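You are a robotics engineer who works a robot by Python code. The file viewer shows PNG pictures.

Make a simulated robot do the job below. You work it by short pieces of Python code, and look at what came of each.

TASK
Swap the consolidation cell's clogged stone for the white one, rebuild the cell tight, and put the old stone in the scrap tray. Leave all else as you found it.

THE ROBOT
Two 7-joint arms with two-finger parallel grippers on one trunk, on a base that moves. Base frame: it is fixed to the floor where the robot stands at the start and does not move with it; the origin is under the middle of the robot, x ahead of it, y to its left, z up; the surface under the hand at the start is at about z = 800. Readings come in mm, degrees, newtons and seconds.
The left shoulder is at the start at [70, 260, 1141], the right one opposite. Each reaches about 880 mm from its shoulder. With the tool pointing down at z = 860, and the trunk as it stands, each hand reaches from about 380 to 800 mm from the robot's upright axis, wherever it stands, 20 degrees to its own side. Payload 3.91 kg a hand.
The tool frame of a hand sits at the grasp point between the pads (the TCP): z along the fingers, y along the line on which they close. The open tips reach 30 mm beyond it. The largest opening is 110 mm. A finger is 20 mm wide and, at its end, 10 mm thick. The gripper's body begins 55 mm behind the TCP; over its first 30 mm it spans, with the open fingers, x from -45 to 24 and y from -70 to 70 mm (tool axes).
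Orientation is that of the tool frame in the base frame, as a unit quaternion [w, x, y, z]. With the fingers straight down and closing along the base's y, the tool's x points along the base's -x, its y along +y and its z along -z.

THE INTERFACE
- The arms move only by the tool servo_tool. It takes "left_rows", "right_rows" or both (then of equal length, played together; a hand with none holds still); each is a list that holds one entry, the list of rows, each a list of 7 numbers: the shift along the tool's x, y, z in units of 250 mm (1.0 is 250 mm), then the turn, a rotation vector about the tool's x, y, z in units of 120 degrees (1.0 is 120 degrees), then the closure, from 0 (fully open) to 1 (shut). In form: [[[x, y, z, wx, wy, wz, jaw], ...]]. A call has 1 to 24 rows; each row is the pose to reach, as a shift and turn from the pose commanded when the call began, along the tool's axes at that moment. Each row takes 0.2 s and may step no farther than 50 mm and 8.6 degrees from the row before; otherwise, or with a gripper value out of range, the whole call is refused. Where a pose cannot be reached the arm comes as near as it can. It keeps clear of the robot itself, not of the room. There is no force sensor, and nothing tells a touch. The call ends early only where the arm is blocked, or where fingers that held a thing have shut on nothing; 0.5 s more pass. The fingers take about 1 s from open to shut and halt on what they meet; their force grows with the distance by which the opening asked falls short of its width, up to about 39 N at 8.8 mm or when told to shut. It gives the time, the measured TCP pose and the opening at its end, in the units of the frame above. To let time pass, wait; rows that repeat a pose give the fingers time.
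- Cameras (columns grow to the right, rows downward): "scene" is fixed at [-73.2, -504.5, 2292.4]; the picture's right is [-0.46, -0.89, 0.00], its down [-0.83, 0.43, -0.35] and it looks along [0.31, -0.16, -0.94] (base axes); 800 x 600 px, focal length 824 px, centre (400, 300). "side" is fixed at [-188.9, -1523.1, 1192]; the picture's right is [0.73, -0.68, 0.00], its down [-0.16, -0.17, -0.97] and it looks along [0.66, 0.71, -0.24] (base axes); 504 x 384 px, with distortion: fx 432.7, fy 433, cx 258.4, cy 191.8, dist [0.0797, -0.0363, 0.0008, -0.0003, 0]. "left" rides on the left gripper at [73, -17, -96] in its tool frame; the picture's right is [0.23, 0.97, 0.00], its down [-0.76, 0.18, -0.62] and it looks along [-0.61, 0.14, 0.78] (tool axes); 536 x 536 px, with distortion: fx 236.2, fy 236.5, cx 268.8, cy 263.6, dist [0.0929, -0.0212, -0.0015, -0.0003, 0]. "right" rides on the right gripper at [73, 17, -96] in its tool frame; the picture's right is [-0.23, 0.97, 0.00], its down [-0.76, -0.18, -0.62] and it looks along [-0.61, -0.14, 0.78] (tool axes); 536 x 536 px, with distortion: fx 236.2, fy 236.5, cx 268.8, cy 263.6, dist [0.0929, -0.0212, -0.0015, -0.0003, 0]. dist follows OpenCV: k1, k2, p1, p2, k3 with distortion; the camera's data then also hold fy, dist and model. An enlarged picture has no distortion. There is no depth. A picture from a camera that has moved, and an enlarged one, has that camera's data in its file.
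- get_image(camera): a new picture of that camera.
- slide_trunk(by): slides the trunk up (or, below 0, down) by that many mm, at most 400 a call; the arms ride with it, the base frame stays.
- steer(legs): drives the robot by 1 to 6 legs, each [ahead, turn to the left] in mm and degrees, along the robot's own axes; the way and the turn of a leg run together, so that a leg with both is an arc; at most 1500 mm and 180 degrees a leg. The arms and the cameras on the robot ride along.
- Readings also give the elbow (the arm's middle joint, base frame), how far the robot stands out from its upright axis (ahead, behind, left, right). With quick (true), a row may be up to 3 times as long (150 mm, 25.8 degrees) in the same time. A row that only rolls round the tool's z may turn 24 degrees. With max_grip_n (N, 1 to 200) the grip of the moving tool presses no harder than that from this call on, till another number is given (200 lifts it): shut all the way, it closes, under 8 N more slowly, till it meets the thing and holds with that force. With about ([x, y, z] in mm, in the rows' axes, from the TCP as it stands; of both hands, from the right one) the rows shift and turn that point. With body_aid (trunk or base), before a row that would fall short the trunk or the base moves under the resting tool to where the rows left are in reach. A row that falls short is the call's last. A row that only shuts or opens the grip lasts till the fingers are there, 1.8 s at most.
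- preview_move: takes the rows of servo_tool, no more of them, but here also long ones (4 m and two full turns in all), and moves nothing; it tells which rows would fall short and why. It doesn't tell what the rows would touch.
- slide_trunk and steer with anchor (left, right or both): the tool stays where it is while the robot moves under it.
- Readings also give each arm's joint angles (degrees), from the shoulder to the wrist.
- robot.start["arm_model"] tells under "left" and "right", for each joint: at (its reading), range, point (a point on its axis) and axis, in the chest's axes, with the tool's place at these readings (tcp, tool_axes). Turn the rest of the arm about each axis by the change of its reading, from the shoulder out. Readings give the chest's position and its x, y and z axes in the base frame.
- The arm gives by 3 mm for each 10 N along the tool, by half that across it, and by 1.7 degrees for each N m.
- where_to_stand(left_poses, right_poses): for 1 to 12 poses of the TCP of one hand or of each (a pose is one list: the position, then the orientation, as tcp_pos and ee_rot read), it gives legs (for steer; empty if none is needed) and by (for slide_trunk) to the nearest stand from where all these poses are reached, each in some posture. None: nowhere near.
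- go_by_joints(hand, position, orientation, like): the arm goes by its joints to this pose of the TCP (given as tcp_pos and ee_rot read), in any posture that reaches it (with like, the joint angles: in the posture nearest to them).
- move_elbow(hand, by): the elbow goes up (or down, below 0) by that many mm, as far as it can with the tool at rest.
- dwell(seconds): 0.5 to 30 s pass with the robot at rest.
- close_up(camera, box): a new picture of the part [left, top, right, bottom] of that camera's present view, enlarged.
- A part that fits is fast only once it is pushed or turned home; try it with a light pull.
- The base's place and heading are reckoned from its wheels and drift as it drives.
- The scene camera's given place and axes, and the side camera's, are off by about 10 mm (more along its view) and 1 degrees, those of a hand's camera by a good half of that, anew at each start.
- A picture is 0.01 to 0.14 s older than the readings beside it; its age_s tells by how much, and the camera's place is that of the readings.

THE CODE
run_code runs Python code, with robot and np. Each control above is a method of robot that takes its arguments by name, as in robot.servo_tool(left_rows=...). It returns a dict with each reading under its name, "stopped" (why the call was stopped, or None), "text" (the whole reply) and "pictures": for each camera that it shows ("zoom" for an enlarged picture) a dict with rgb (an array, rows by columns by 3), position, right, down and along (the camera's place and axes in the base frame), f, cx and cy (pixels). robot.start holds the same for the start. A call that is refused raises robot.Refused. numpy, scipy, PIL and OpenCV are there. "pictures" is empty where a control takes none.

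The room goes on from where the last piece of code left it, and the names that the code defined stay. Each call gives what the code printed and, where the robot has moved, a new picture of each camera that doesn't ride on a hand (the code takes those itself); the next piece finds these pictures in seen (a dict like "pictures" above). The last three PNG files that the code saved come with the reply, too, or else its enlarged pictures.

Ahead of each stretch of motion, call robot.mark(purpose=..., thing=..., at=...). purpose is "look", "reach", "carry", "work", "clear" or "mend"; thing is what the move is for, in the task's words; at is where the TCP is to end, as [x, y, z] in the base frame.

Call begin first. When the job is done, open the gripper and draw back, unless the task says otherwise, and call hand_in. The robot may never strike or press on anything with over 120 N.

Request:
begin()

```text
The code runs in /workdir/runs/start0.
time: 0.0
left_tcp_pos: [316.0, -27.0, 1052.0]
left_ee_rot: [0.0, 0.0, 1.0, 0.0]
left_gripper_width: 110.1
left_joint angles: [129.6, -2.9, -91.8, 120.9, -64.0, 31.2, -139.4]
left_elbow: [360.3, 209.2, 1378.8]
right_tcp_pos: [422.4, -472.3, 1071.2]
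right_ee_rot: [0.0, 0.0, 1.0, 0.0]
right_gripper_width: 109.9
right_joint angles: [-16.5, 138.8, 9.0, 112.6, -56.4, 36.6, 135.5]
right_elbow: [180.1, -505.0, 1408.5]
trunk travel left (down, up): [-651.0, 289.0]
robot x, y, heading: [2.4, -0.0, 0.2]
stands out: [476.0, 284.0, 323.0, 586.0]
chest position: [-0.4, -1.0, 1141.0]
chest axes: [[1.0, 0.0, -0.0001], [0.0, 1.0, 0.0002], [0.0001, -0.0002, 1.0]]
at 0 s; pictures: scene, side
```

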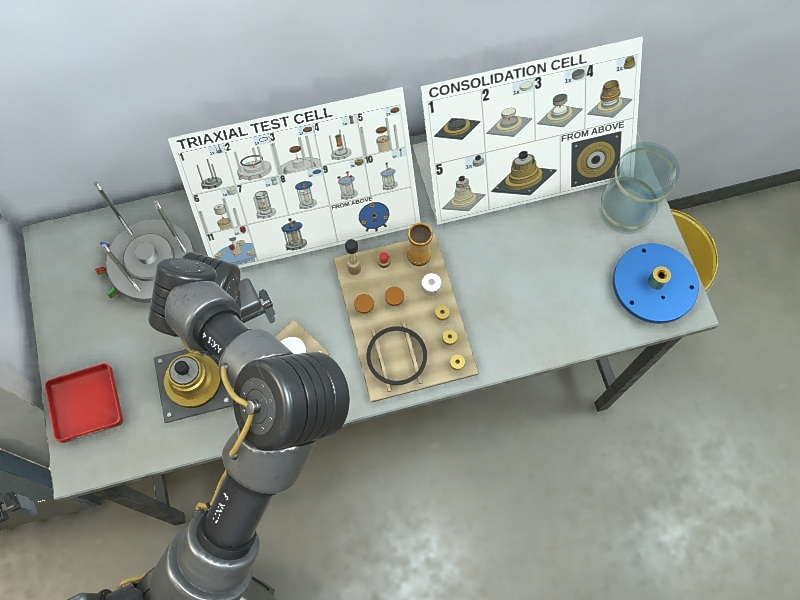

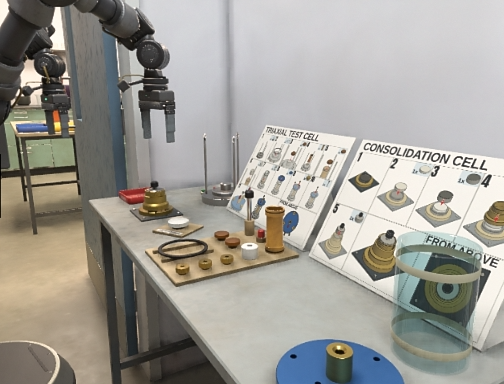

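```python
from PIL import Image
import json
def save(p,name):
    Image.fromarray(np.asarray(p['rgb']).astype(np.uint8)).save(name)
def zoom(cam,box,name):
    r=robot.close_up(camera=cam,box=box); p=r['pictures']['zoom']; save(p,name); return p
z1=zoom('scene',[410,30,660,230],'a.png')
z2=zoom('scene',[140,310,290,430],'b.png')
z3=zoom('side',[110,165,210,245],'c.png')
print(robot.start.keys()); print(robot.start['arm_model']); print({k:v for k,v in z2.items() if k!='rgb'}, z2['rgb'].shape)
```

```text
dict_keys(['stopped', 'text', 'time', 'left_tcp_pos', 'left_ee_rot', 'left_gripper_width', 'left_joint angles', 'left_elbow', 'right_tcp_pos', 'right_ee_rot', 'right_gripper_width', 'right_joint angles', 'right_elbow', 'trunk travel left (down, up)', 'robot x, y, heading', 'stands out', 'chest position', 'chest axes', 'pictures', 'arm_model'])
{'left': {'at': [129.61, -2.94, -91.76, 120.87, -63.99, 31.16, -139.4], 'range': [[-66.0, 170.0], [-23.0, 147.0], [-147.0, 147.0], [2.0, 144.0], [-84.0, 84.0], [-115.0, 115.0], [-172.0, 172.0]], 'point': [[69.8, 188.0, 0.0], [69.8, 260.4, 0.0], [157.2, 254.6, 72.3], [360.3, 210.1, 239.3], [284.9, 0.1, 168.3], [315.4, -26.0, 102.0], [315.4, -26.1, 47.0]], 'axis': [[0.0, -1.0, 0.0002], [-0.6377, 0.0002, 0.7703], [-0.7693, 0.0512, -0.6369], [0.6386, 0.0305, -0.7689], [-0.6501, 0.5561, -0.5178], [0.6501, 0.7598, -0.0002], [-0.0002, 0.0005, 1.0]], 'slides': [False, False, False, False, False, False, False], 'tcp': [315.5, -26.1, -88.0], 'tool_axes': [[-1.0, -0.0008, -0.0002], [-0.0008, 1.0, -0.0005], [0.0002, -0.0005, -1.0]]}, 'right': {'at': [-16.48, 138.81, 9.03, 112.57, -56.39, 36.65, 135.45], 'range': [[-66.0, 170.0], [-23.0, 147.0], [-147.0, 147.0], [2.0, 144.0], [-84.0, 84.0], [-115.0, 115.0], [-172.0, 172.0]], 'point': [[69.8, -187.5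, 0.1], [69.8, -259.9, 0.1], [94.1, -334.6, 82.1], [180.9, -505.4, 267.6], [388.8, -438.9, 183.1], [421.8, -471.4, 120.9], [421.8, -471.4, 65.9]], 'axis': [[0.0, -1.0, 0.0002], [-0.959, 0.0001, 0.2835], [0.2133, -0.6584, 0.7218], [0.0339, 0.7433, 0.6681], [0.5717, -0.5627, 0.5971], [0.7015, 0.7127, 0.0], [0.0001, -0.0001, -1.0]], 'slides': [False, False, False, False, False, False, False], 'tcp': [421.8, -471.4, -69.1], 'tool_axes': [[-1.0, 0.0, -0.0001], [0.0, 1.0, -0.0001], [0.0001, -0.0001, -1.0]]}}
{'position': array([ -73.2, -504.5, 2292.4]), 'right': array([-0.4577, -0.8891,  0.    ]), 'down': array([-0.834 ,  0.4293, -0.3466]), 'along': array([ 0.3082, -0.1586, -0.938 ]), 'f': 4121.2, 'cx': 1325.0, 'cy': -50.0, 'age_s': 0.035} (600, 800, 3)
at 0 s; pictures: a.png, b.png, c.png
```

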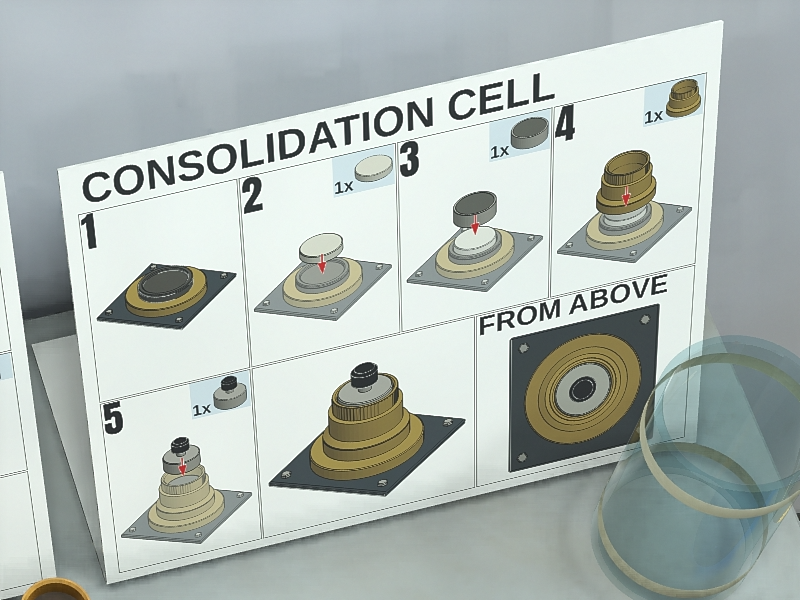

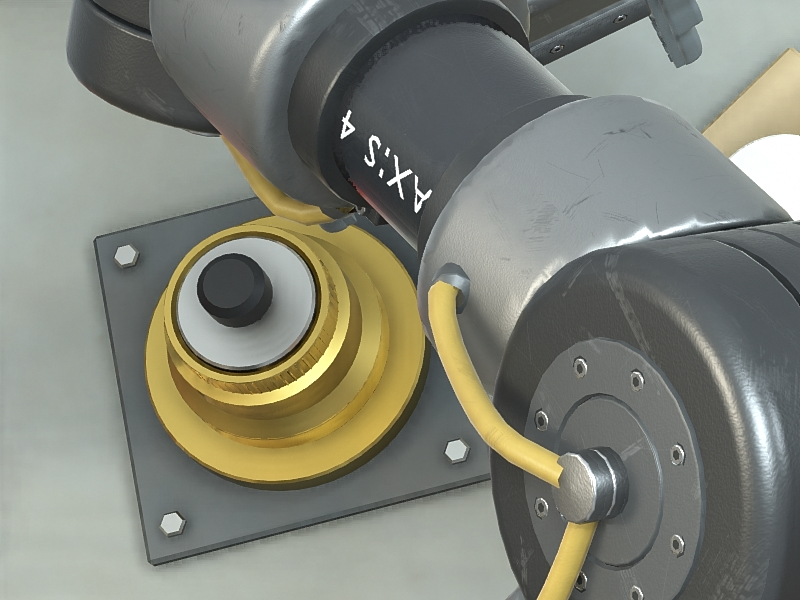

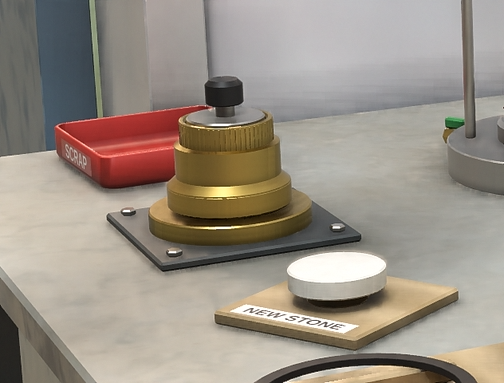

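```python
zoom('scene',[425,70,545,160],'a.png')
zoom('scene',[525,45,645,135],'b.png')
zoom('scene',[430,125,570,230],'c.png')
```

```text
at 0 s; pictures: a.png, b.png, c.png
```

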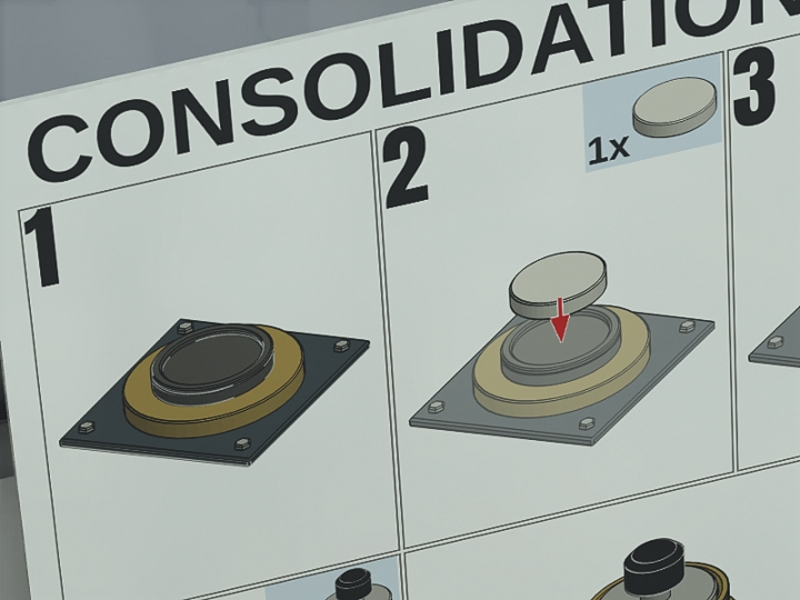

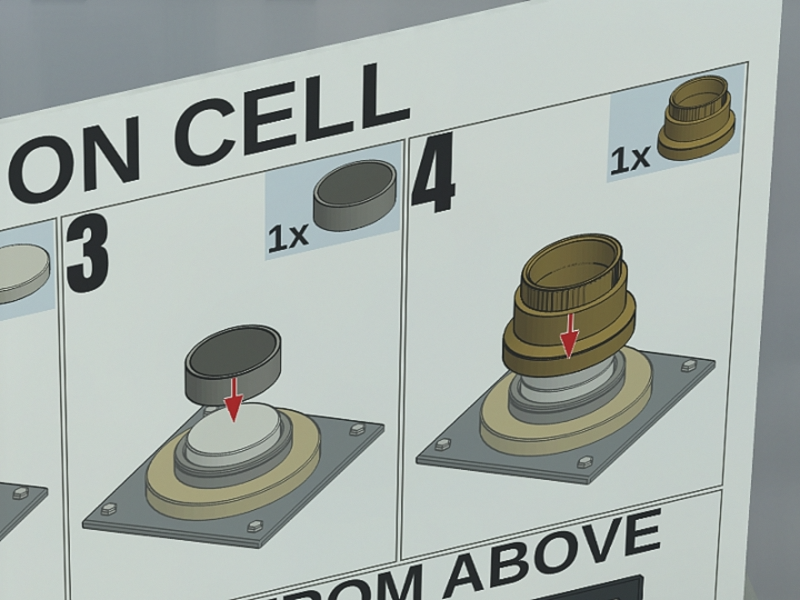

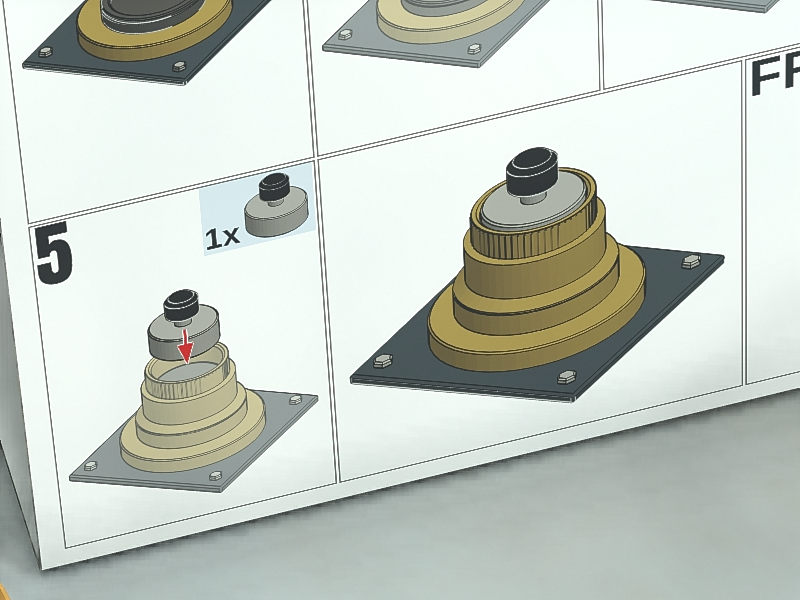

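```python
L0=robot.get_image(camera='left')['pictures']['left']; save(L0,'a.png')
R0=robot.get_image(camera='right')['pictures']['right']; save(R0,'b.png')
print({k:v for k,v in R0.items() if k!='rgb'})
print({k:v for k,v in L0.items() if k!='rgb'})
```

```text
{'position': array([ 349.6, -454.7, 1165.8]), 'right': array([2.270e-01, 9.738e-01, 2.000e-04]), 'down': array([ 0.7626, -0.1779,  0.6219]), 'along': array([ 0.6057, -0.141 , -0.7831]), 'f': 236.2, 'cx': 268.8, 'cy': 263.6, 'fy': 236.5, 'dist': array([ 0.0929, -0.0212, -0.0015, -0.0003,  0.    ]), 'model': 'radial', 'age_s': 0.044}
{'position': array([ 241.6,  -42.6, 1148.8]), 'right': array([-0.2279,  0.9737,  0.0016]), 'down': array([0.7617, 0.1772, 0.6232]), 'along': array([ 0.6065,  0.1433, -0.7821]), 'f': 236.2, 'cx': 268.8, 'cy': 263.6, 'fy': 236.5, 'dist': array([ 0.0929, -0.0212, -0.0015, -0.0003,  0.    ]), 'model': 'radial', 'age_s': 0.039}
at 0 s; pictures: a.png, b.png
```

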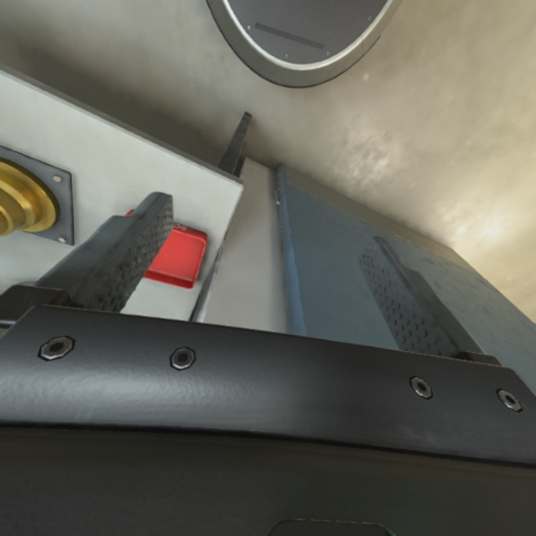

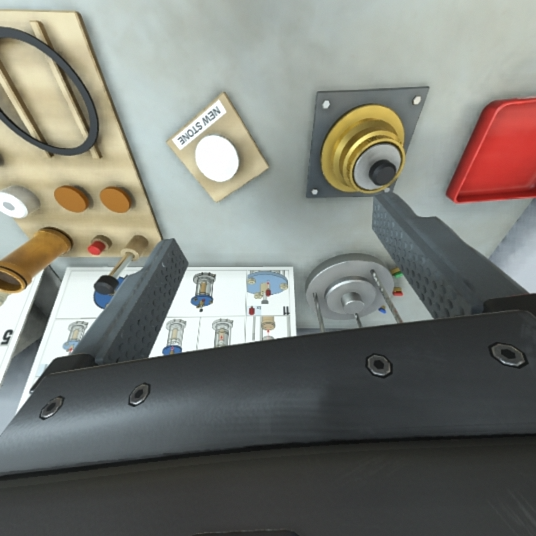

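```python
import cv2
from scipy.spatial.transform import Rotation as Rot
from scipy.optimize import least_squares
def ray(p,u,v):
    fy=p.get('fy',p['f'])
    if 'dist' in p and p['dist'] is not None:
        K=np.array([[p['f'],0,p['cx']],[0,fy,p['cy']],[0,0,1]])
        x,y=cv2.undistortPoints(np.array([[[u,v]]],float),K,np.array(p['dist'],float))[0,0]
    else:
        x=(u-p['cx'])/p['f']; y=(v-p['cy'])/fy
    d=x*np.array(p['right'])+y*np.array(p['down'])+np.array(p['along'])
    return np.array(p['position'],float),d/np.linalg.norm(d)
def onz(p,u,v,z):
    o,d=ray(p,u,v); return o+d*(z-o[2])/d[2]
def proj(p,P):
    P=np.atleast_2d(P)-np.array(p['position'])
    z=P@np.array(p['along']); x=P@np.array(p['right'])/z; y=P@np.array(p['down'])/z
    if 'dist' in p and p['dist'] is not None:
        k1,k2,p1,p2,k3=p['dist']; r2=x*x+y*y; s=1+k1*r2+k2*r2*r2+k3*r2**3
        x,y=x*s+2*p1*x*y+p2*(r2+2*x*x), y*s+p1*(r2+2*y*y)+2*p2*x*y
    return np.stack([p['f']*x+p['cx'],p.get('fy',p['f'])*y+p['cy']],1)
def tri(*obs):
    A=np.zeros((3,3));b=np.zeros(3);rs=[]
    for p,u,v in obs:
        o,d=ray(p,u,v); M=np.eye(3)-np.outer(d,d); A+=M;b+=M@o; rs.append((o,M))
    X=np.linalg.solve(A,b)
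    return X,[round(float(np.linalg.norm(M@(X-o))),1) for o,M in rs]
np.set_printoptions(precision=2,suppress=True)
Rz1=zoom('right',[295,75,435,215],'a.png')
Rz2=zoom('right',[155,85,280,210],'b.png')
Sz=zoom('side',[120,170,204,234],'c.png')
S0=robot.start['pictures']['scene']; D0=robot.start['pictures']['side']
print(Rz1['rgb'].shape)
print('knob',tri((z2,229,287),(z3,224,80),(R0,383,173)))
print('stone',tri((z3,336,266),(R0,217,159)))
for n,(u,v) in dict(c1=(55,497),c2=(718,325),c3=(22,226),t1=(46,382),t2=(110,363),t3=(122,422),t4=(56,442)).items(): print(n,onz(S0,u,v,800))
```

```text
(536, 536, 3)
knob (array([ 456.95, -350.73,  905.56]), [13.5, 8.2, 6.6])
stone (array([ 422.15, -541.03,  835.73]), [1.4, 1.4])
c1 [366.03 -42.27 800.  ]
c2 [   94.07 -1273.3    800.  ]
c3 [ 902.65 -157.89  800.  ]
t1 [574.12 -96.31 800.  ]
t2 [ 554.24 -215.07  800.  ]
t3 [ 438.39 -195.5   800.  ]
t4 [458.63 -76.02 800.  ]
at 0 s; pictures: a.png, b.png, c.png
```

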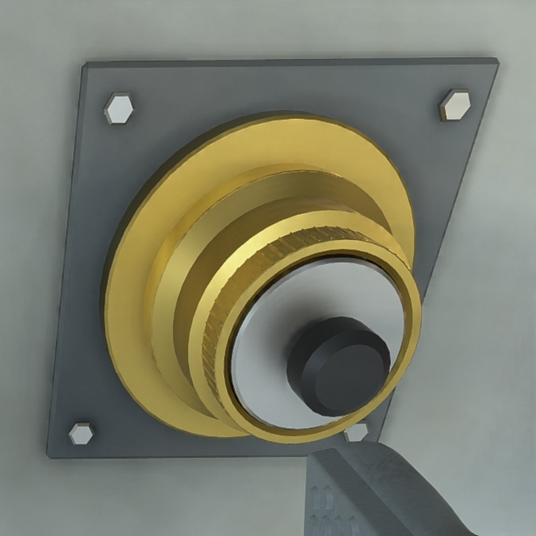

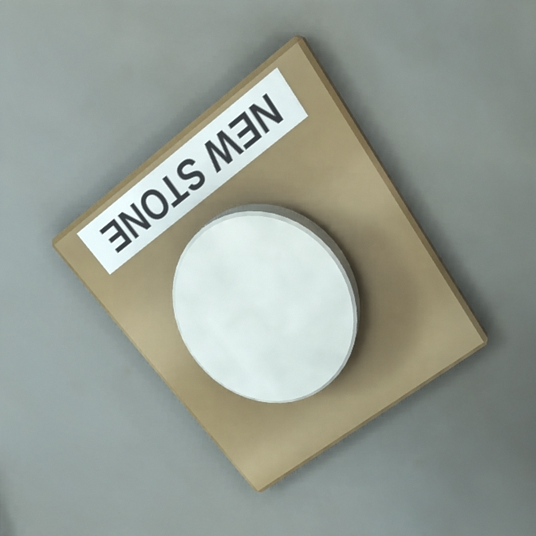

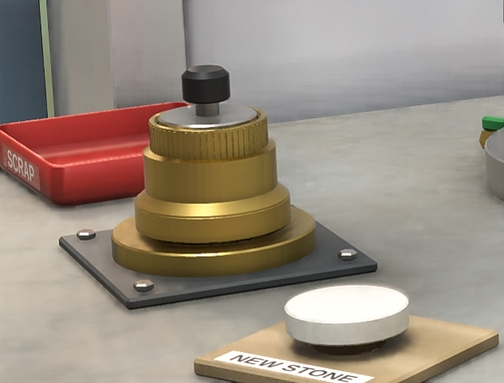

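```python
Sf=zoom('side',[115,85,199,149],'a.png')
Sl=zoom('side',[10,80,94,144],'b.png')
Rf1=zoom('right',[120,220,210,310],'c.png')
print(proj(Sf,[[422.4,-472.3-60,1041.2],[422.4,-472.3+60,1041.2]]))
print(proj(Sl,[[316,-27-60,1022],[316,-27+60,1022]]))
print(proj(Rf1,[[422.4+dx,-472.3-dy,1041.2] for dx in(-10,10) for dy in (55,65)]))
```

```text
[[340.99 360.83]
 [204.22 336.4 ]]
[[336.73 360.49]
 [258.19 341.61]]
[[326.61  96.6 ]
 [237.87 115.33]
 [409.68 246.33]
 [326.95 262.31]]
at 0 s; pictures: a.png, b.png, c.png
```

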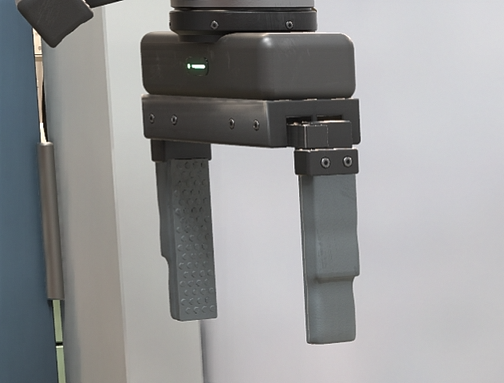

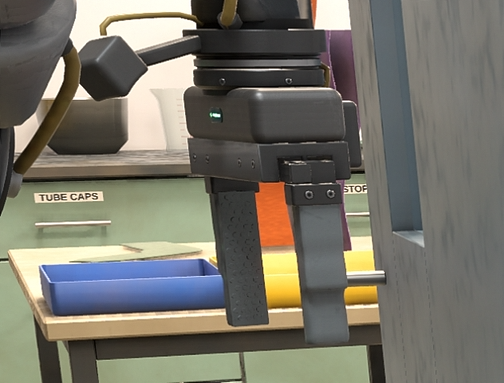

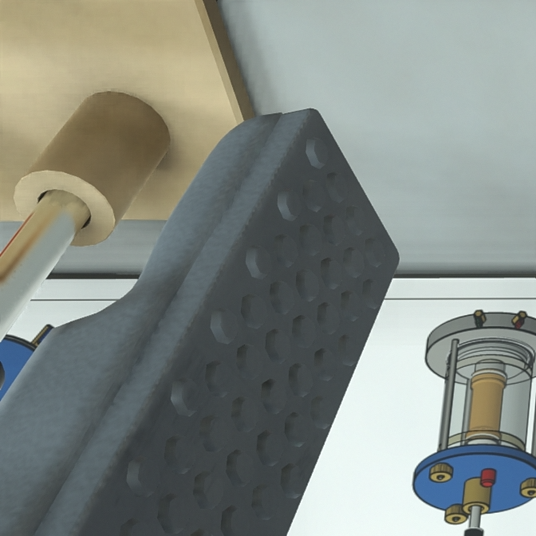

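```python
Rf2=zoom('right',[360,175,450,265],'a.png')
Lz1=zoom('left',[0,135,120,255],'b.png')
Tz=zoom('scene',[30,345,170,450],'c.png')
print(proj(Rf2,[[422.4+dx,-472.3+dy,1041.2] for dx in(-10,10) for dy in (55,65)]))
```

```text
[[ 26.57 125.4 ]
 [141.65 101.11]
 [ 24.87 313.96]
 [130.05 293.64]]
at 0 s; pictures: a.png, b.png, c.png
```

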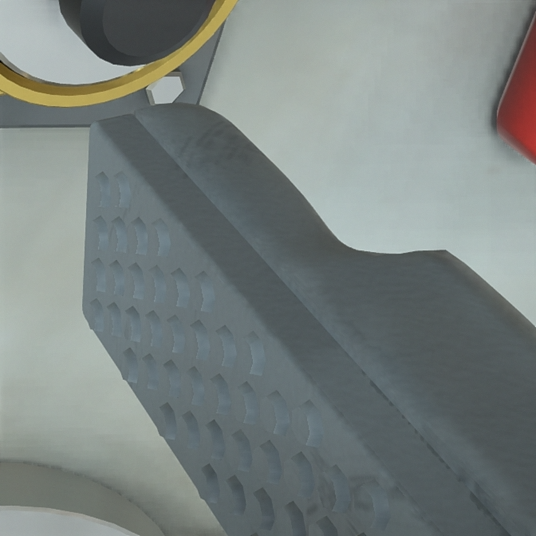

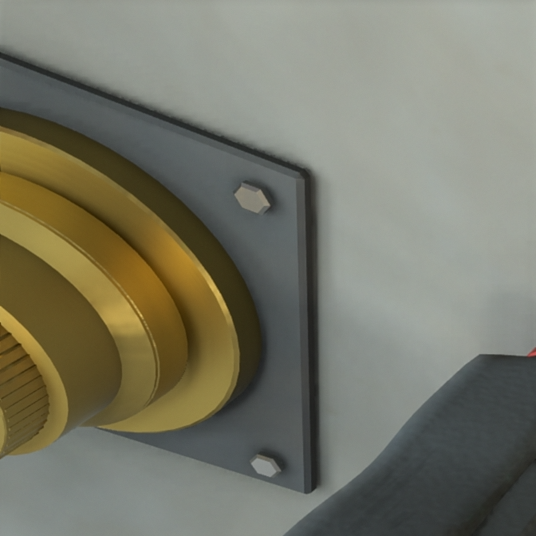

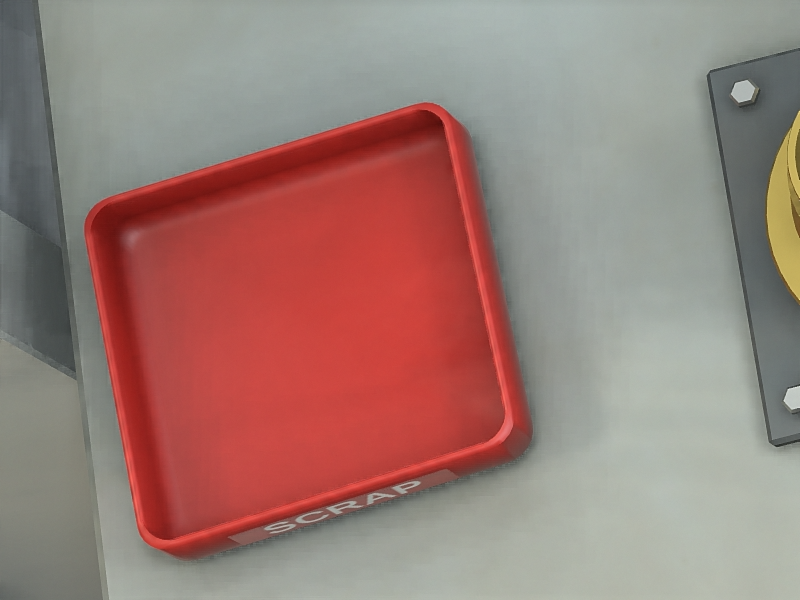

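```python
Pz_s=zoom('scene',[290,215,540,405],'a.png')
Pz_d=zoom('side',[140,175,305,300],'b.png')
Pz_r=zoom('right',[0,140,175,315],'c.png')
```

```text
at 0 s; pictures: a.png, b.png, c.png
```

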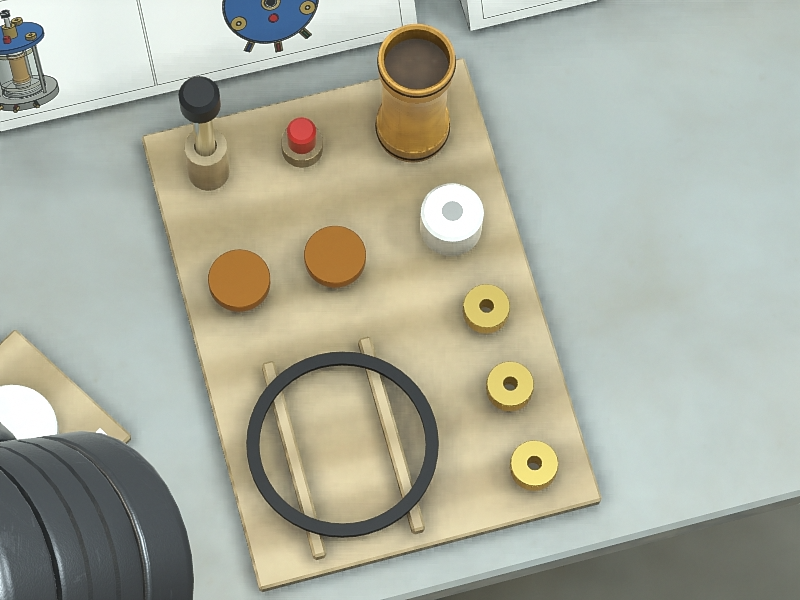

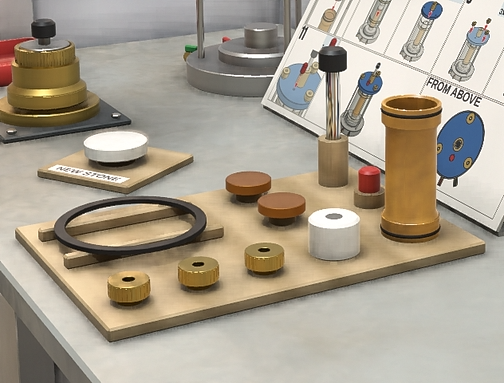

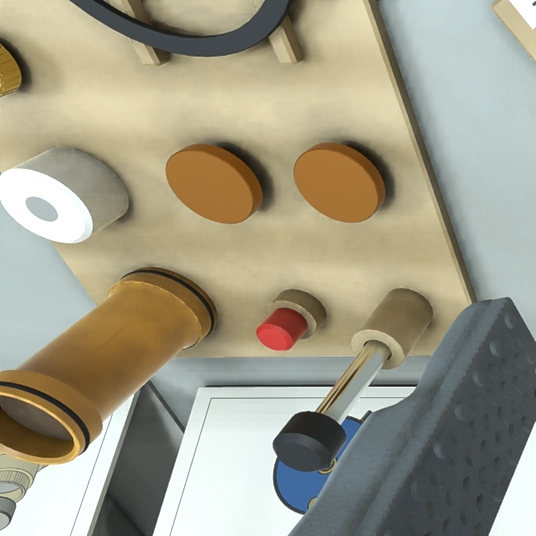

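```python
Qz_s=zoom('scene',[60,170,240,305],'a.png')
Qz_d=zoom('side',[170,120,290,211],'b.png')
Qz_r=zoom('right',[280,220,420,360],'c.png')
```

```text
at 0 s; pictures: a.png, b.png, c.png
```

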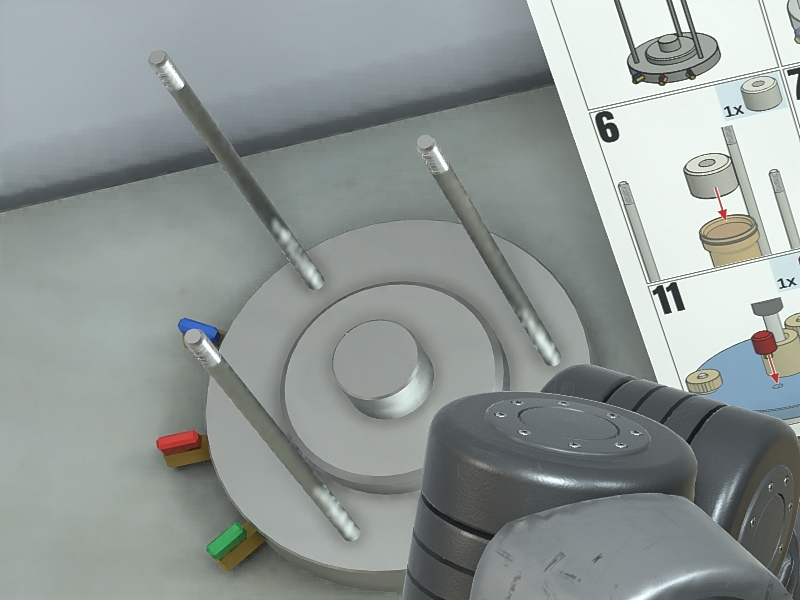

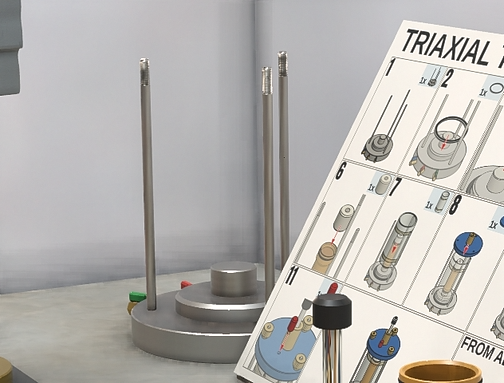

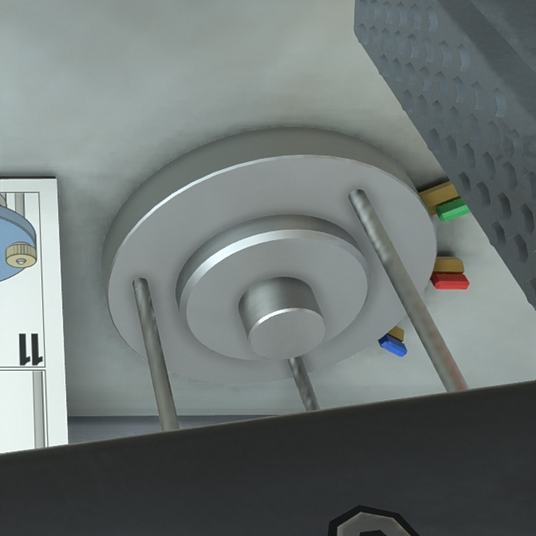

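```python
CAMS=['scene','side','right','left']
COR={c:np.zeros(6) for c in CAMS}
def corr(p,cam,c=None):
    c=COR[cam] if c is None else c
    R=np.stack([p['right'],p['down'],p['along']],1).astype(float)
    U,_,Vt=np.linalg.svd(R); R=U@Vt
    q=dict(p); q['position']=np.array(p['position'])+R@c[:3]
    R2=R@Rot.from_rotvec(np.radians(c[3:])).as_matrix()
    q['right'],q['down'],q['along']=R2[:,0],R2[:,1],R2[:,2]
    return q
OBS=[]
def ob(name,cam,p,u,v,s=1.5): OBS.append((name,cam,{k:w for k,w in p.items() if k!='rgb'},u,v,s))
ob('Bnl','right',Rz1,456,105);ob('Bnl','scene',z2,172,523);ob('Bnl','left',Lz1,251,199);ob('Bnl','side',Sz,86,232)
ob('Bnr','right',Rz1,119,109);ob('Bnr','scene',z2,456,450);ob('Bnr','side',Sz,143,283)
ob('Bfl','scene',z2,126,255);ob('Bfl','left',Lz1,264,466);ob('Bfl','right',Rz1,356,432,3)
ob('Bfr','right',Rz1,81,434);ob('Bfr','side',Sz,348,252)
ob('knob','right',Rz1,345,376,3);ob('knob','scene',z2,229,287,2);ob('knob','side',Sz,207,69,2)
ob('stone','right',Rz2,264,309,3);ob('stone','side',Sz,347,301,2)
ob('d1','scene',Pz_s,239,278);ob('d1','side',Pz_d,248,179);ob('d1','right',Pz_r,337,186,2)
ob('d2','scene',Pz_s,335,254);ob('d2','side',Pz_d,281,201);ob('d2','right',Pz_r,210,186,2)
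ob('wh','scene',Pz_s,452,211);ob('wh','side',Pz_d,334,216);ob('wh','right',Pz_r,41,209,2)
ob('red','scene',Pz_s,301,130);ob('red','side',Pz_d,369,170);ob('red','right',Pz_r,275,336,2)
ob('blk','scene',Pz_s,198,94);ob('blk','side',Pz_d,332,49);ob('blk','right',Pz_r,302,452,2)
ob('ped','scene',Qz_s,376,360);ob('ped','side',Qz_d,233,267);ob('ped','right',Qz_r,287,336,2)
ob('rod1','scene',Qz_s,193,337);ob('rod1','side',Qz_d,144,58)
ob('rod2','scene',Qz_s,426,143);ob('rod2','side',Qz_d,267,67)
ob('rod3','scene',Qz_s,158,59);ob('rod3','side',Qz_d,282,51)
ob('rod1b','scene',Qz_s,351,533,2);ob('rod1b','side',Qz_d,152,308,2);ob('rod1b','right',Qz_r,357,195,2)
ob('pc1','scene',Pz_s,599,499);ob('pc1','side',Pz_d,109,333)
ob('pc2','scene',Pz_s,260,586);ob('pc2','side',Pz_d,16,227);ob('pc2','right',R0,76,12,1)
ob('sc1','scene',Pz_s,15,331);ob('sc1','side',Pz_d,192,156);ob('sc1','right',Rz2,258,491,2)
ob('sc2','scene',Pz_s,130,438);ob('sc2','side',Pz_d,126,187);ob('sc2','right',Rz2,54,245,2)
KNOWN=[] # cam,p,P,u,v,sigma
def kn(cam,p,P,u,v,s): KNOWN.append((cam,{k:w for k,w in p.items() if k!='rgb'},np.array(P,float),u,v,s))
kn('side',Sf,[422.4,-472.3-61,1041.2],331,341,4);kn('side',Sf,[422.4,-472.3+57,1041.2],196,319,4)
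kn('side',Sl,[316,-27-61,1022],326,343,4);kn('side',Sl,[316,-27+57,1022],248,324,4)
kn('right',Rf1,[412.4,-527.3,1041.2],315,107,12);kn('right',Rf1,[432.4,-527.3,1041.2],401,262,12)
kn('right',Rf2,[412.4,-417.3,1041.2],90,123,12);kn('right',Rf2,[432.4,-417.3,1041.2],82,313,12)
def bundle(verbose=True):
    global PTS
    names=sorted({o[0] for o in OBS})
    X0=[tri(*[(o[2],o[3],o[4]) for o in OBS if o[0]==n])[0] for n in names]
    sig=dict(scene=[10,10,20,1,1,1],side=[10,10,20,1,1,1],right=[4,4,6,.6,.6,.6],left=[4,4,6,.6,.6,.6])
    def res(x):
        C={c:x[6*i:6*i+6] for i,c in enumerate(CAMS)}; P=dict(zip(names,x[24:].reshape(-1,3)))
        r=[]
        for n,c,p,u,v,s in OBS: r+=list((proj(corr(p,c,C[c]),P[n])[0]-[u,v])/s)
        for c,p,Q,u,v,s in KNOWN: r+=list((proj(corr(p,c,C[c]),Q)[0]-[u,v])/s)
        for c in CAMS: r+=list(C[c]/sig[c])
        for a,b in [('Bnl','Bnr'),('Bnl','Bfl'),('Bnl','Bfr'),('d1','d2'),('rod1','rod2'),('rod1','rod3'),('pc1','pc2'),('sc1','sc2')]: r.append((P[a][2]-P[b][2])/0.3)
        r+=list((P['rod1'][:2]-P['rod1b'][:2])/0.5)
        r+=list((P['knob'][:2]-np.mean([P[k][:2] for k in('Bnl','Bnr','Bfl','Bfr')],0))/0.7)
        return np.array(r)
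    s=least_squares(res,np.r_[np.zeros(24),np.ravel(X0)],loss='soft_l1')
    cov=np.linalg.inv(s.jac.T@s.jac); sd=np.sqrt(np.diag(cov))
    for i,c in enumerate(CAMS): COR[c]=s.x[6*i:6*i+6]; print(c,COR[c],sd[6*i:6*i+6])
    PTS=dict(zip(names,s.x[24:].reshape(-1,3)))
    if verbose:
        for i,n in enumerate(names): print(n,PTS[n],sd[24+3*i:27+3*i])
    r=res(s.x); print('rms',np.sqrt(np.mean(r**2)))
    for i,o in enumerate(OBS+KNOWN):
        if np.abs(r[2*i:2*i+2]).max()>1.5: print('big',o[0],o[1] if i<len(OBS) else '',r[2*i:2*i+2])
bundle()
```

```text
scene [ 1.05 -9.34 -2.25  0.39  0.33  0.31] [6.21 7.33 9.14 0.27 0.25 0.23]
side [ 1.8   1.79  0.98 -0.35  0.11  0.06] [4.47 5.08 9.18 0.25 0.24 0.2 ]
right [-1.9  -2.03  7.17 -0.26 -0.04 -0.07] [0.95 0.93 1.15 0.27 0.26 0.22]
left [-2.68 -0.46  4.55  0.27 -0.24  0.32] [4.05 3.39 4.65 0.45 0.45 0.49]
Bfl [ 528.82 -318.59  808.18] [2.01 1.61 2.25]
Bfr [ 505.36 -421.88  808.17] [1.71 1.26 2.23]
Bnl [ 425.13 -295.54  808.18] [1.49 1.75 2.22]
Bnr [ 402.27 -398.6   808.19] [1.27 1.29 2.22]
blk [ 526.47 -723.97  925.43] [1.69 2.49 2.06]
d1 [ 448.58 -707.38  827.07] [1.71 2.24 2.33]
d2 [ 435.17 -765.91  827.08] [1.85 2.59 2.33]
knob [ 465.32 -358.61  899.68] [1.52 1.38 1.97]
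pc1 [ 231.77 -836.29  808.53] [2.77 2.75 2.65]
pc2 [ 277.23 -633.91  808.6 ] [1.91 1.7  2.64]
ped [ 726.35 -380.05  857.55] [3.13 1.74 2.85]
red [ 513.29 -782.9   838.05] [1.92 2.86 2.47]
rod1 [ 673.53 -337.35 1028.01] [2.7  1.63 2.01]
rod1b [ 673.56 -337.37  823.15] [2.72 1.64 3.01]
rod2 [ 709.64 -446.25 1027.99] [2.74 1.77 2.01]
rod3 [ 792.24 -367.09 1028.  ] [3.46 1.93 2.03]
sc1 [ 488.44 -574.45  806.04] [1.67 1.62 2.42]
sc2 [ 396.47 -606.86  806.05] [1.64 1.65 2.41]
stone [ 425.78 -544.66  827.61] [1.56 1.46 2.28]
wh [ 423.88 -839.89  838.49] [2.06 3.03 2.45]
rms 0.4033936820467446
at 0 s; pictures: none, as the robot has not moved
```

```python
C=np.array([465.3,-358.6])
def circ(c,r,z,n=120):
    t=np.linspace(0,2*np.pi,n); return np.stack([c[0]+r*np.cos(t),c[1]+r*np.sin(t),np.full(n,z)],1)
def overlay(p,cam,circs,name,sc=2):
    im=cv2.resize(np.asarray(p['rgb']).astype(np.uint8),None,fx=sc,fy=sc,interpolation=cv2.INTER_CUBIC)
    q=corr(p,cam)
    for c,r,z in circs:
        for u,v in (proj(q,circ(c,r,z,90))+0.5)*sc-0.5: cv2.circle(im,(int(round(u)),int(round(v))),1,(255,0,255),-1)
    Image.fromarray(im).save(name)
def rz(p,cam,c,u,v):
    # silhouette point -> radius, height about a vertical axis c
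    o,d=ray(corr(p,cam),u,v); t=((np.array(c)-o[:2])@d[:2])/(d[:2]@d[:2]); X=o+t*d
    return round(float(np.linalg.norm(X[:2]-c)),1),round(float(X[2]),1)
for n,uv in dict(knobL=(183,75),knobR=(230,73),knobbL=(183,97),knobbR=(231,95),capL=(157,118),capR=(258,114),k1L=(148,121),k1R=(267,116),midL=(143,152),midR=(276,146),midbL=(145,192),lowL=(134,204),lowR=(290,195),lowbL=(135,222),lowbR=(291,215),baseL=(111,235),baseR=(315,224),basebL=(112,254)).items(): print(n,rz(Sz,'side',C,*uv))
NS=PTS['stone'][:2]
for n,uv in dict(L=(284,304),R=(409,299),bL=(285,326),bR=(409,321)).items(): print(n,rz(Sz,'side',NS,*uv))
overlay(Sz,'side',[],'a.png',3)
```

```text
knobL (11.0, 897.7)
knobR (12.5, 897.5)
knobbL (11.6, 886.2)
knobbR (12.4, 885.9)
capL (25.2, 876.0)
capR (25.4, 875.2)
k1L (29.7, 874.8)
k1R (29.9, 873.9)
midL (33.2, 858.6)
midR (33.6, 857.7)
midbL (33.5, 837.4)
lowL (39.4, 831.5)
lowR (39.4, 831.1)
lowbL (39.5, 821.9)
lowbR (39.4, 820.2)
baseL (51.8, 816.0)
baseR (51.4, 814.8)
basebL (52.0, 805.8)
L (27.6, 828.3)
R (28.7, 827.3)
bL (27.6, 817.8)
bR (28.3, 816.7)
at 0 s; pictures: a.png
```

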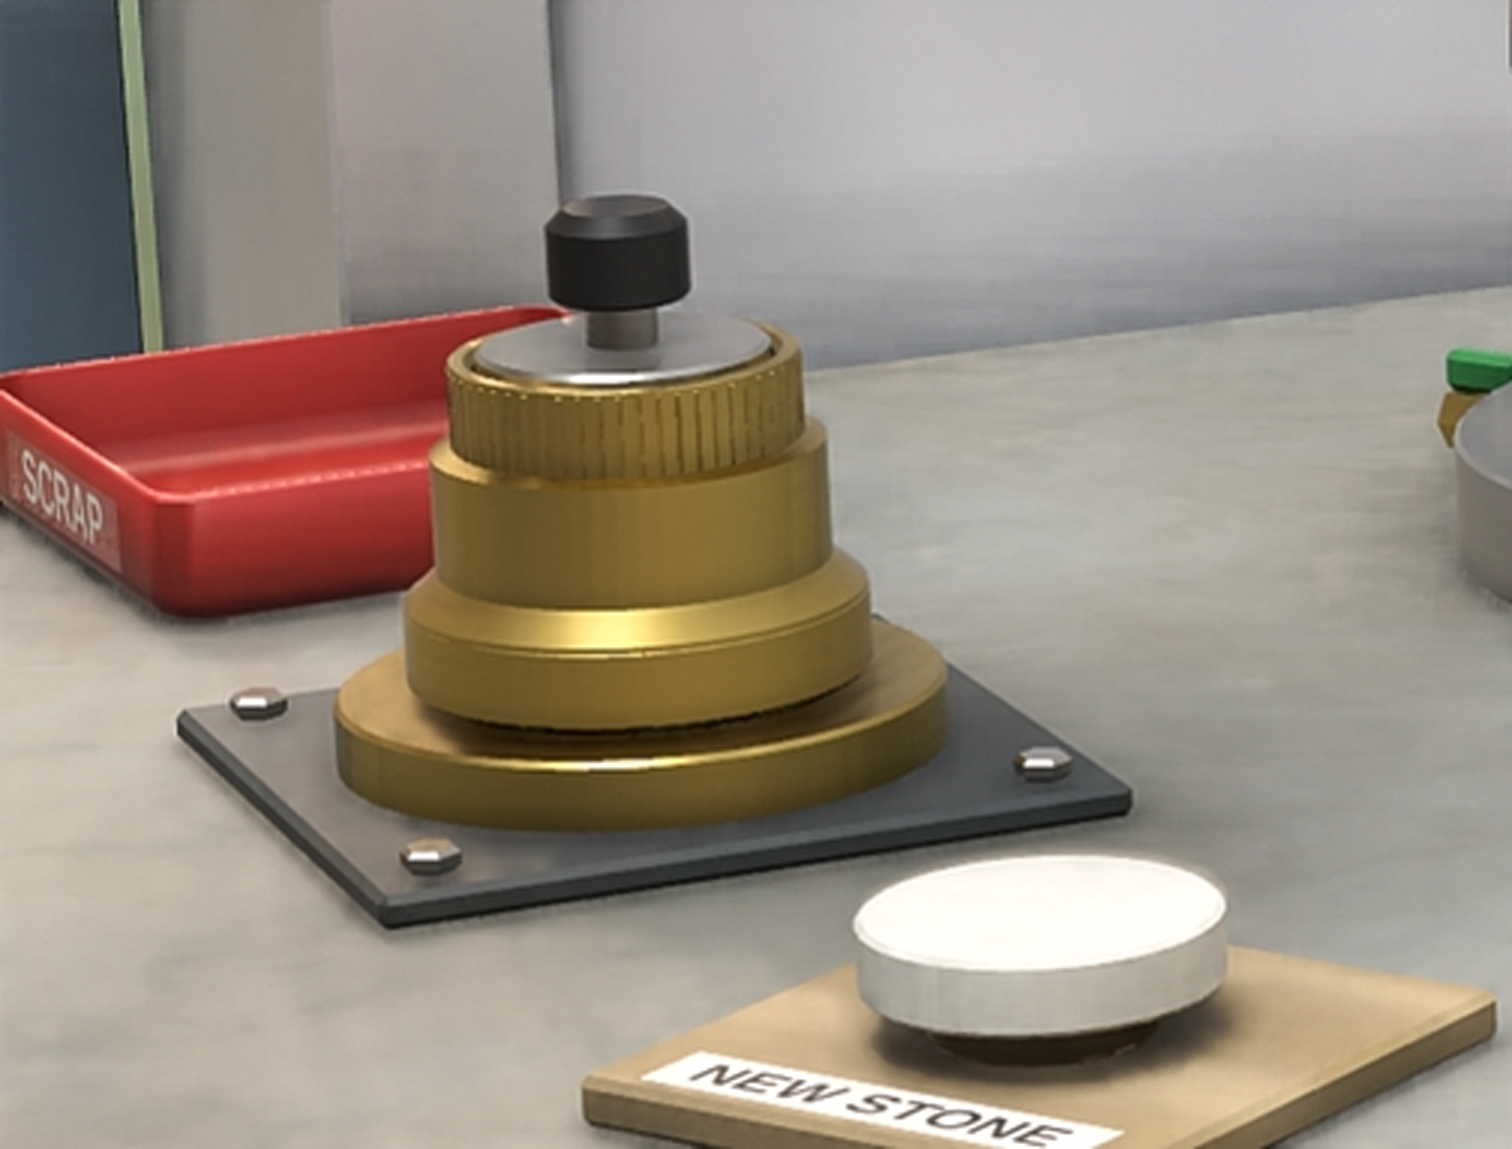

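```python
def ortho(p,cam,x0=250,x1=850,y0=-750,y1=0,z=800,s=1.2):
    xs=np.arange(x1,x0,-1/s); ys=np.arange(y1,y0,-1/s)
    X,Y=np.meshgrid(xs,ys,indexing='ij')
    uv=proj(corr(p,cam),np.stack([X.ravel(),Y.ravel(),np.full(X.size,z)],1)).reshape(*X.shape,2).astype(np.float32)
    im=cv2.remap(np.asarray(p['rgb']).astype(np.uint8),uv[...,0],uv[...,1],cv2.INTER_LINEAR)
    for x in range(x0+50,x1,100):
        r=int((x1-x)*s); cv2.line(im,(0,r),(im.shape[1],r),(0,0,255),1); cv2.putText(im,str(x),(2,r-2),0,0.45,(0,0,255))
    for y in range(y0+50,y1,100):
        c=int((y1-y)*s); cv2.line(im,(c,0),(c,im.shape[0]),(0,0,255),1); cv2.putText(im,str(y),(c+2,12),0,0.45,(0,0,255))
    return im
Image.fromarray(ortho(S0,'scene')).save('a.png'); Image.fromarray(ortho(R0,'right')).save('b.png')
R00=np.diag([-1.,1,-1])
def Rm(psi): return Rot.from_euler('z',psi,degrees=True).as_matrix()@R00
CMD=dict(p=np.array([422.4,-472.3,1071.2]),psi=0.0,w=110.0)
def mkrows(states):
    R=Rm(CMD['psi']); rows=[]
    for s in states:
        d=R.T@(np.array(s[:3])-CMD['p'])/250
        rows.append([*map(float,d),0.0,0.0,float(-(s[3]-CMD['psi'])/120),float(np.clip(1-s[4]/110,0,1))])
    return rows
r=robot.preview_move(right_rows=[mkrows([[465,-359,950,0,60],[465,-359,892,-20,60],[465,-359,892,-40,60],[465,-359,892,60,60],[465,-359,892,160,60],[465,-359,892,260,60],[465,-359,892,290,60],[465,-359,892,310,60],[465,-359,892,330,60]])])
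print(r['text'])
```

```text
right hand would fall short: row 3, 4 (row 3: joint 1, 7 at its end (1 is at the shoulder); short by 2.0 mm and 20.0 degrees; another posture of the arm reaches the last pose; with body_aid the robot looks for a place from which the rows are in reach)
at 0 s; pictures: scene, side, a.png, b.png
```

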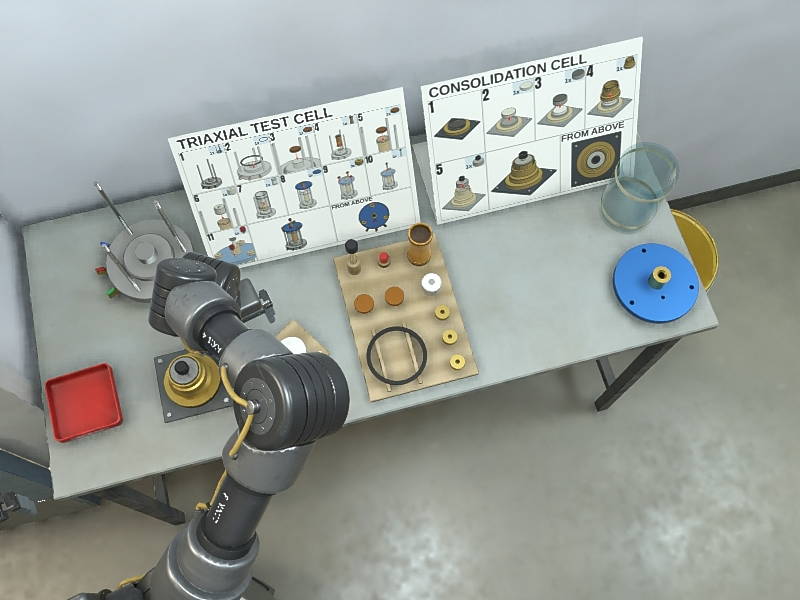

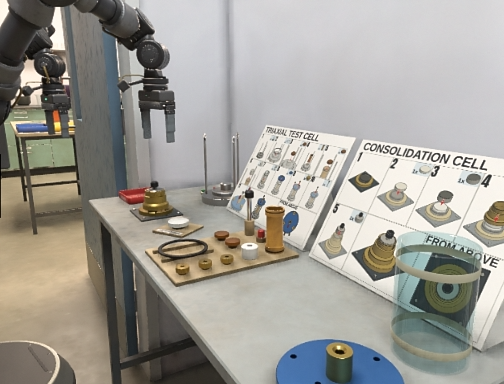

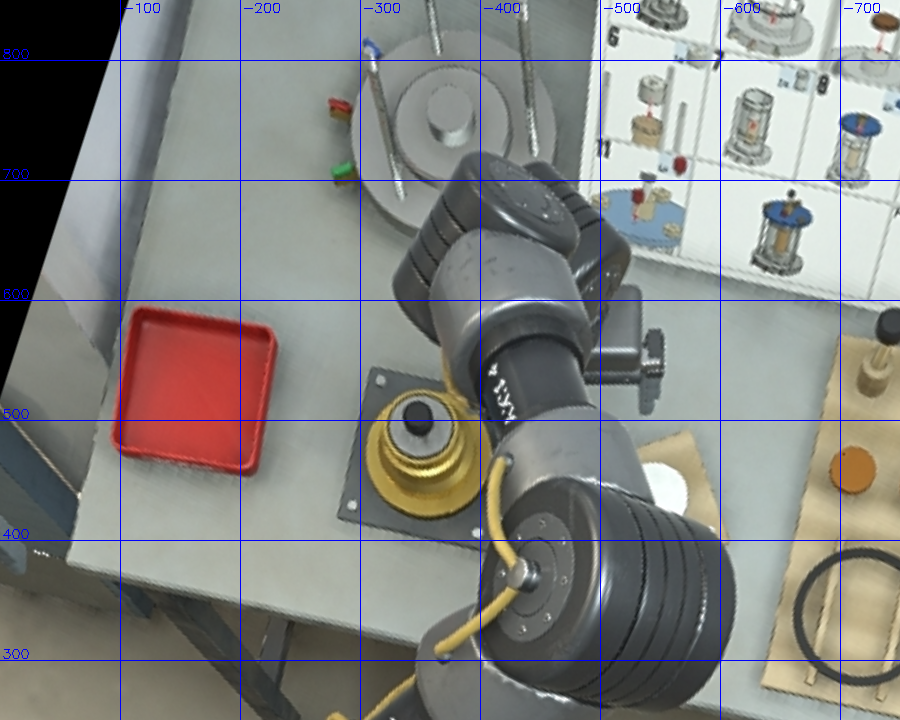

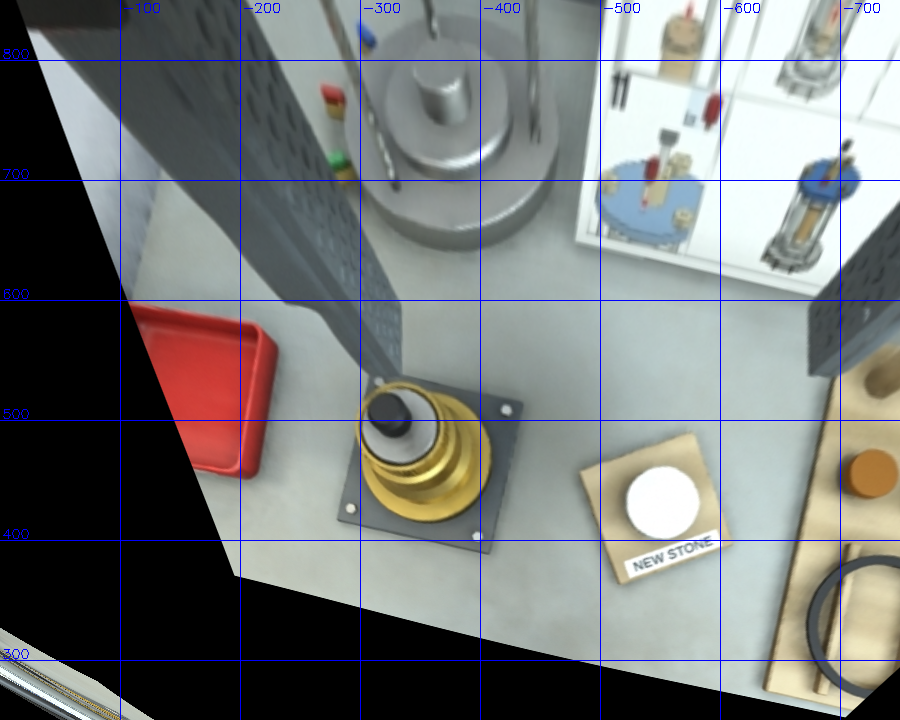

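```python
def cur(): return np.r_[CMD['p'],CMD['psi'],CMD['w']]
def yaw_of(q):
    R=Rot.from_quat([q[1],q[2],q[3],q[0]]).as_matrix(); M=R@R00.T
    return np.degrees(np.arctan2(M[1,0],M[0,0])), np.degrees(R[:2,2])
LAST=None
def play(states,**kw):
    global LAST
    states=[np.array(s,float) for s in states]
    assert len(states)<=24,len(states)
    r=robot.servo_tool(right_rows=[mkrows(states)],**kw); LAST=r
    s=states[-1]; CMD.update(p=s[:3].copy(),psi=float(s[3]),w=float(s[4]))
    y,t=yaw_of(r['right_ee_rot'])
    print('rows',len(states),'t',r['time'],'cmd',s,'| tcp',r['right_tcp_pos'],'yaw %.1f'%y,'tilt',t,'w',r['right_gripper_width'],'J',r['right_joint angles'],'stopped',r['stopped'])
    if r['stopped']: print(r['text'])
    return r
def path(wps,v=35,blend=25,wmax=8.0,acc=12,vend=4,w=None,wspan=(0,1)):
    """wps: [x,y,z,psi] after the current pose; rounded corners, eased ends"""
    P=np.array([cur()[:4]]+[list(q) for q in wps],float); k=v/wmax
    Q=P.copy(); Q[:,3]*=k
    nrm=lambda d: np.maximum(np.linalg.norm(d[...,:3],axis=-1),np.abs(d[...,3]))
    pts=[Q[0]]
    for i in range(1,len(Q)-1):
        a,b=Q[i]-Q[i-1],Q[i+1]-Q[i]; la,lb=nrm(a),nrm(b)
        A=Q[i]-a/la*min(blend,la/2); B=Q[i]+b/lb*min(blend,lb/2)
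        for t in np.linspace(0,1,12): pts.append((1-t)**2*A+2*t*(1-t)*Q[i]+t*t*B)
    pts.append(Q[-1]); pts=np.array(pts)
    S=np.r_[0,np.cumsum(nrm(np.diff(pts,axis=0)))]; L=S[-1]
    ss=np.linspace(0,L,600); vv=np.minimum(v,np.minimum(np.sqrt(min(v,4)**2+2*acc*ss),np.sqrt(min(v,vend)**2+2*acc*0.6*(L-ss))))
    T=np.r_[0,np.cumsum(np.diff(ss)/(0.5*(vv[1:]+vv[:-1])))]; n=max(1,int(np.ceil(T[-1])))
    si=np.interp(np.linspace(0,T[-1],n+1)[1:],T,ss)
    out=np.stack([np.interp(si,S,pts[:,j]) for j in range(4)],1); out[:,3]/=k
    w0=CMD['w']; w=w0 if w is None else w
    f=np.clip((np.arange(1,n+1)/n-wspan[0])/(wspan[1]-wspan[0]),0,1)
    return [np.r_[o,w0+(w-w0)*ff] for o,ff in zip(out,f)]
def zat(cam,P,half,name=None):
    p=robot.get_image(camera=cam)['pictures'][cam]
    u,v=proj(corr(p,cam),P)[0]; H,W=p['rgb'].shape[:2]; hx=half; hy=half*H/W
    u=np.clip(u,hx,W-hx); v=np.clip(v,hy,H-hy)
    q=robot.close_up(camera=cam,box=[int(round(u-hx)),int(round(v-hy)),int(round(u+hx)),int(round(v+hy))])['pictures']['zoom']
    if name: save(q,name)
    return q
robot.mark(purpose='reach',thing="the consolidation cell's loading cap",at=[465.3,-358.6,911])
st=path([[465.3,-358.6,1000,0],[465.3,-358.6,950,0]],w=50,blend=30)
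r=play(st)
H1=zat('right',[465,-359,840],110,'a.png'); D1=zat('side',[465,-359,885],48,'b.png')
overlay(H1,'right',[(C,9.5,899.7),(C,12,886),(C,30,874.5),(C,33.5,858),(C,39.5,831.3),(C,52,815.5)]+[(PTS[k][:2],4,808.2) for k in('Bnl','Bnr','Bfl','Bfr')],'c.png')
```

```text
rows 9 t 2.2 cmd [ 465.3 -358.6  950.     0.    50. ] | tcp [465.1, -359.5, 951.0] yaw -0.0 tilt [-0.23 -0.11] w 50.1 J [-46.8, 138.3, 36.6, 117.4, -57.6, 18.2, 156.1] stopped None
at 2 s; pictures: scene, side, a.png, b.png, c.png
```

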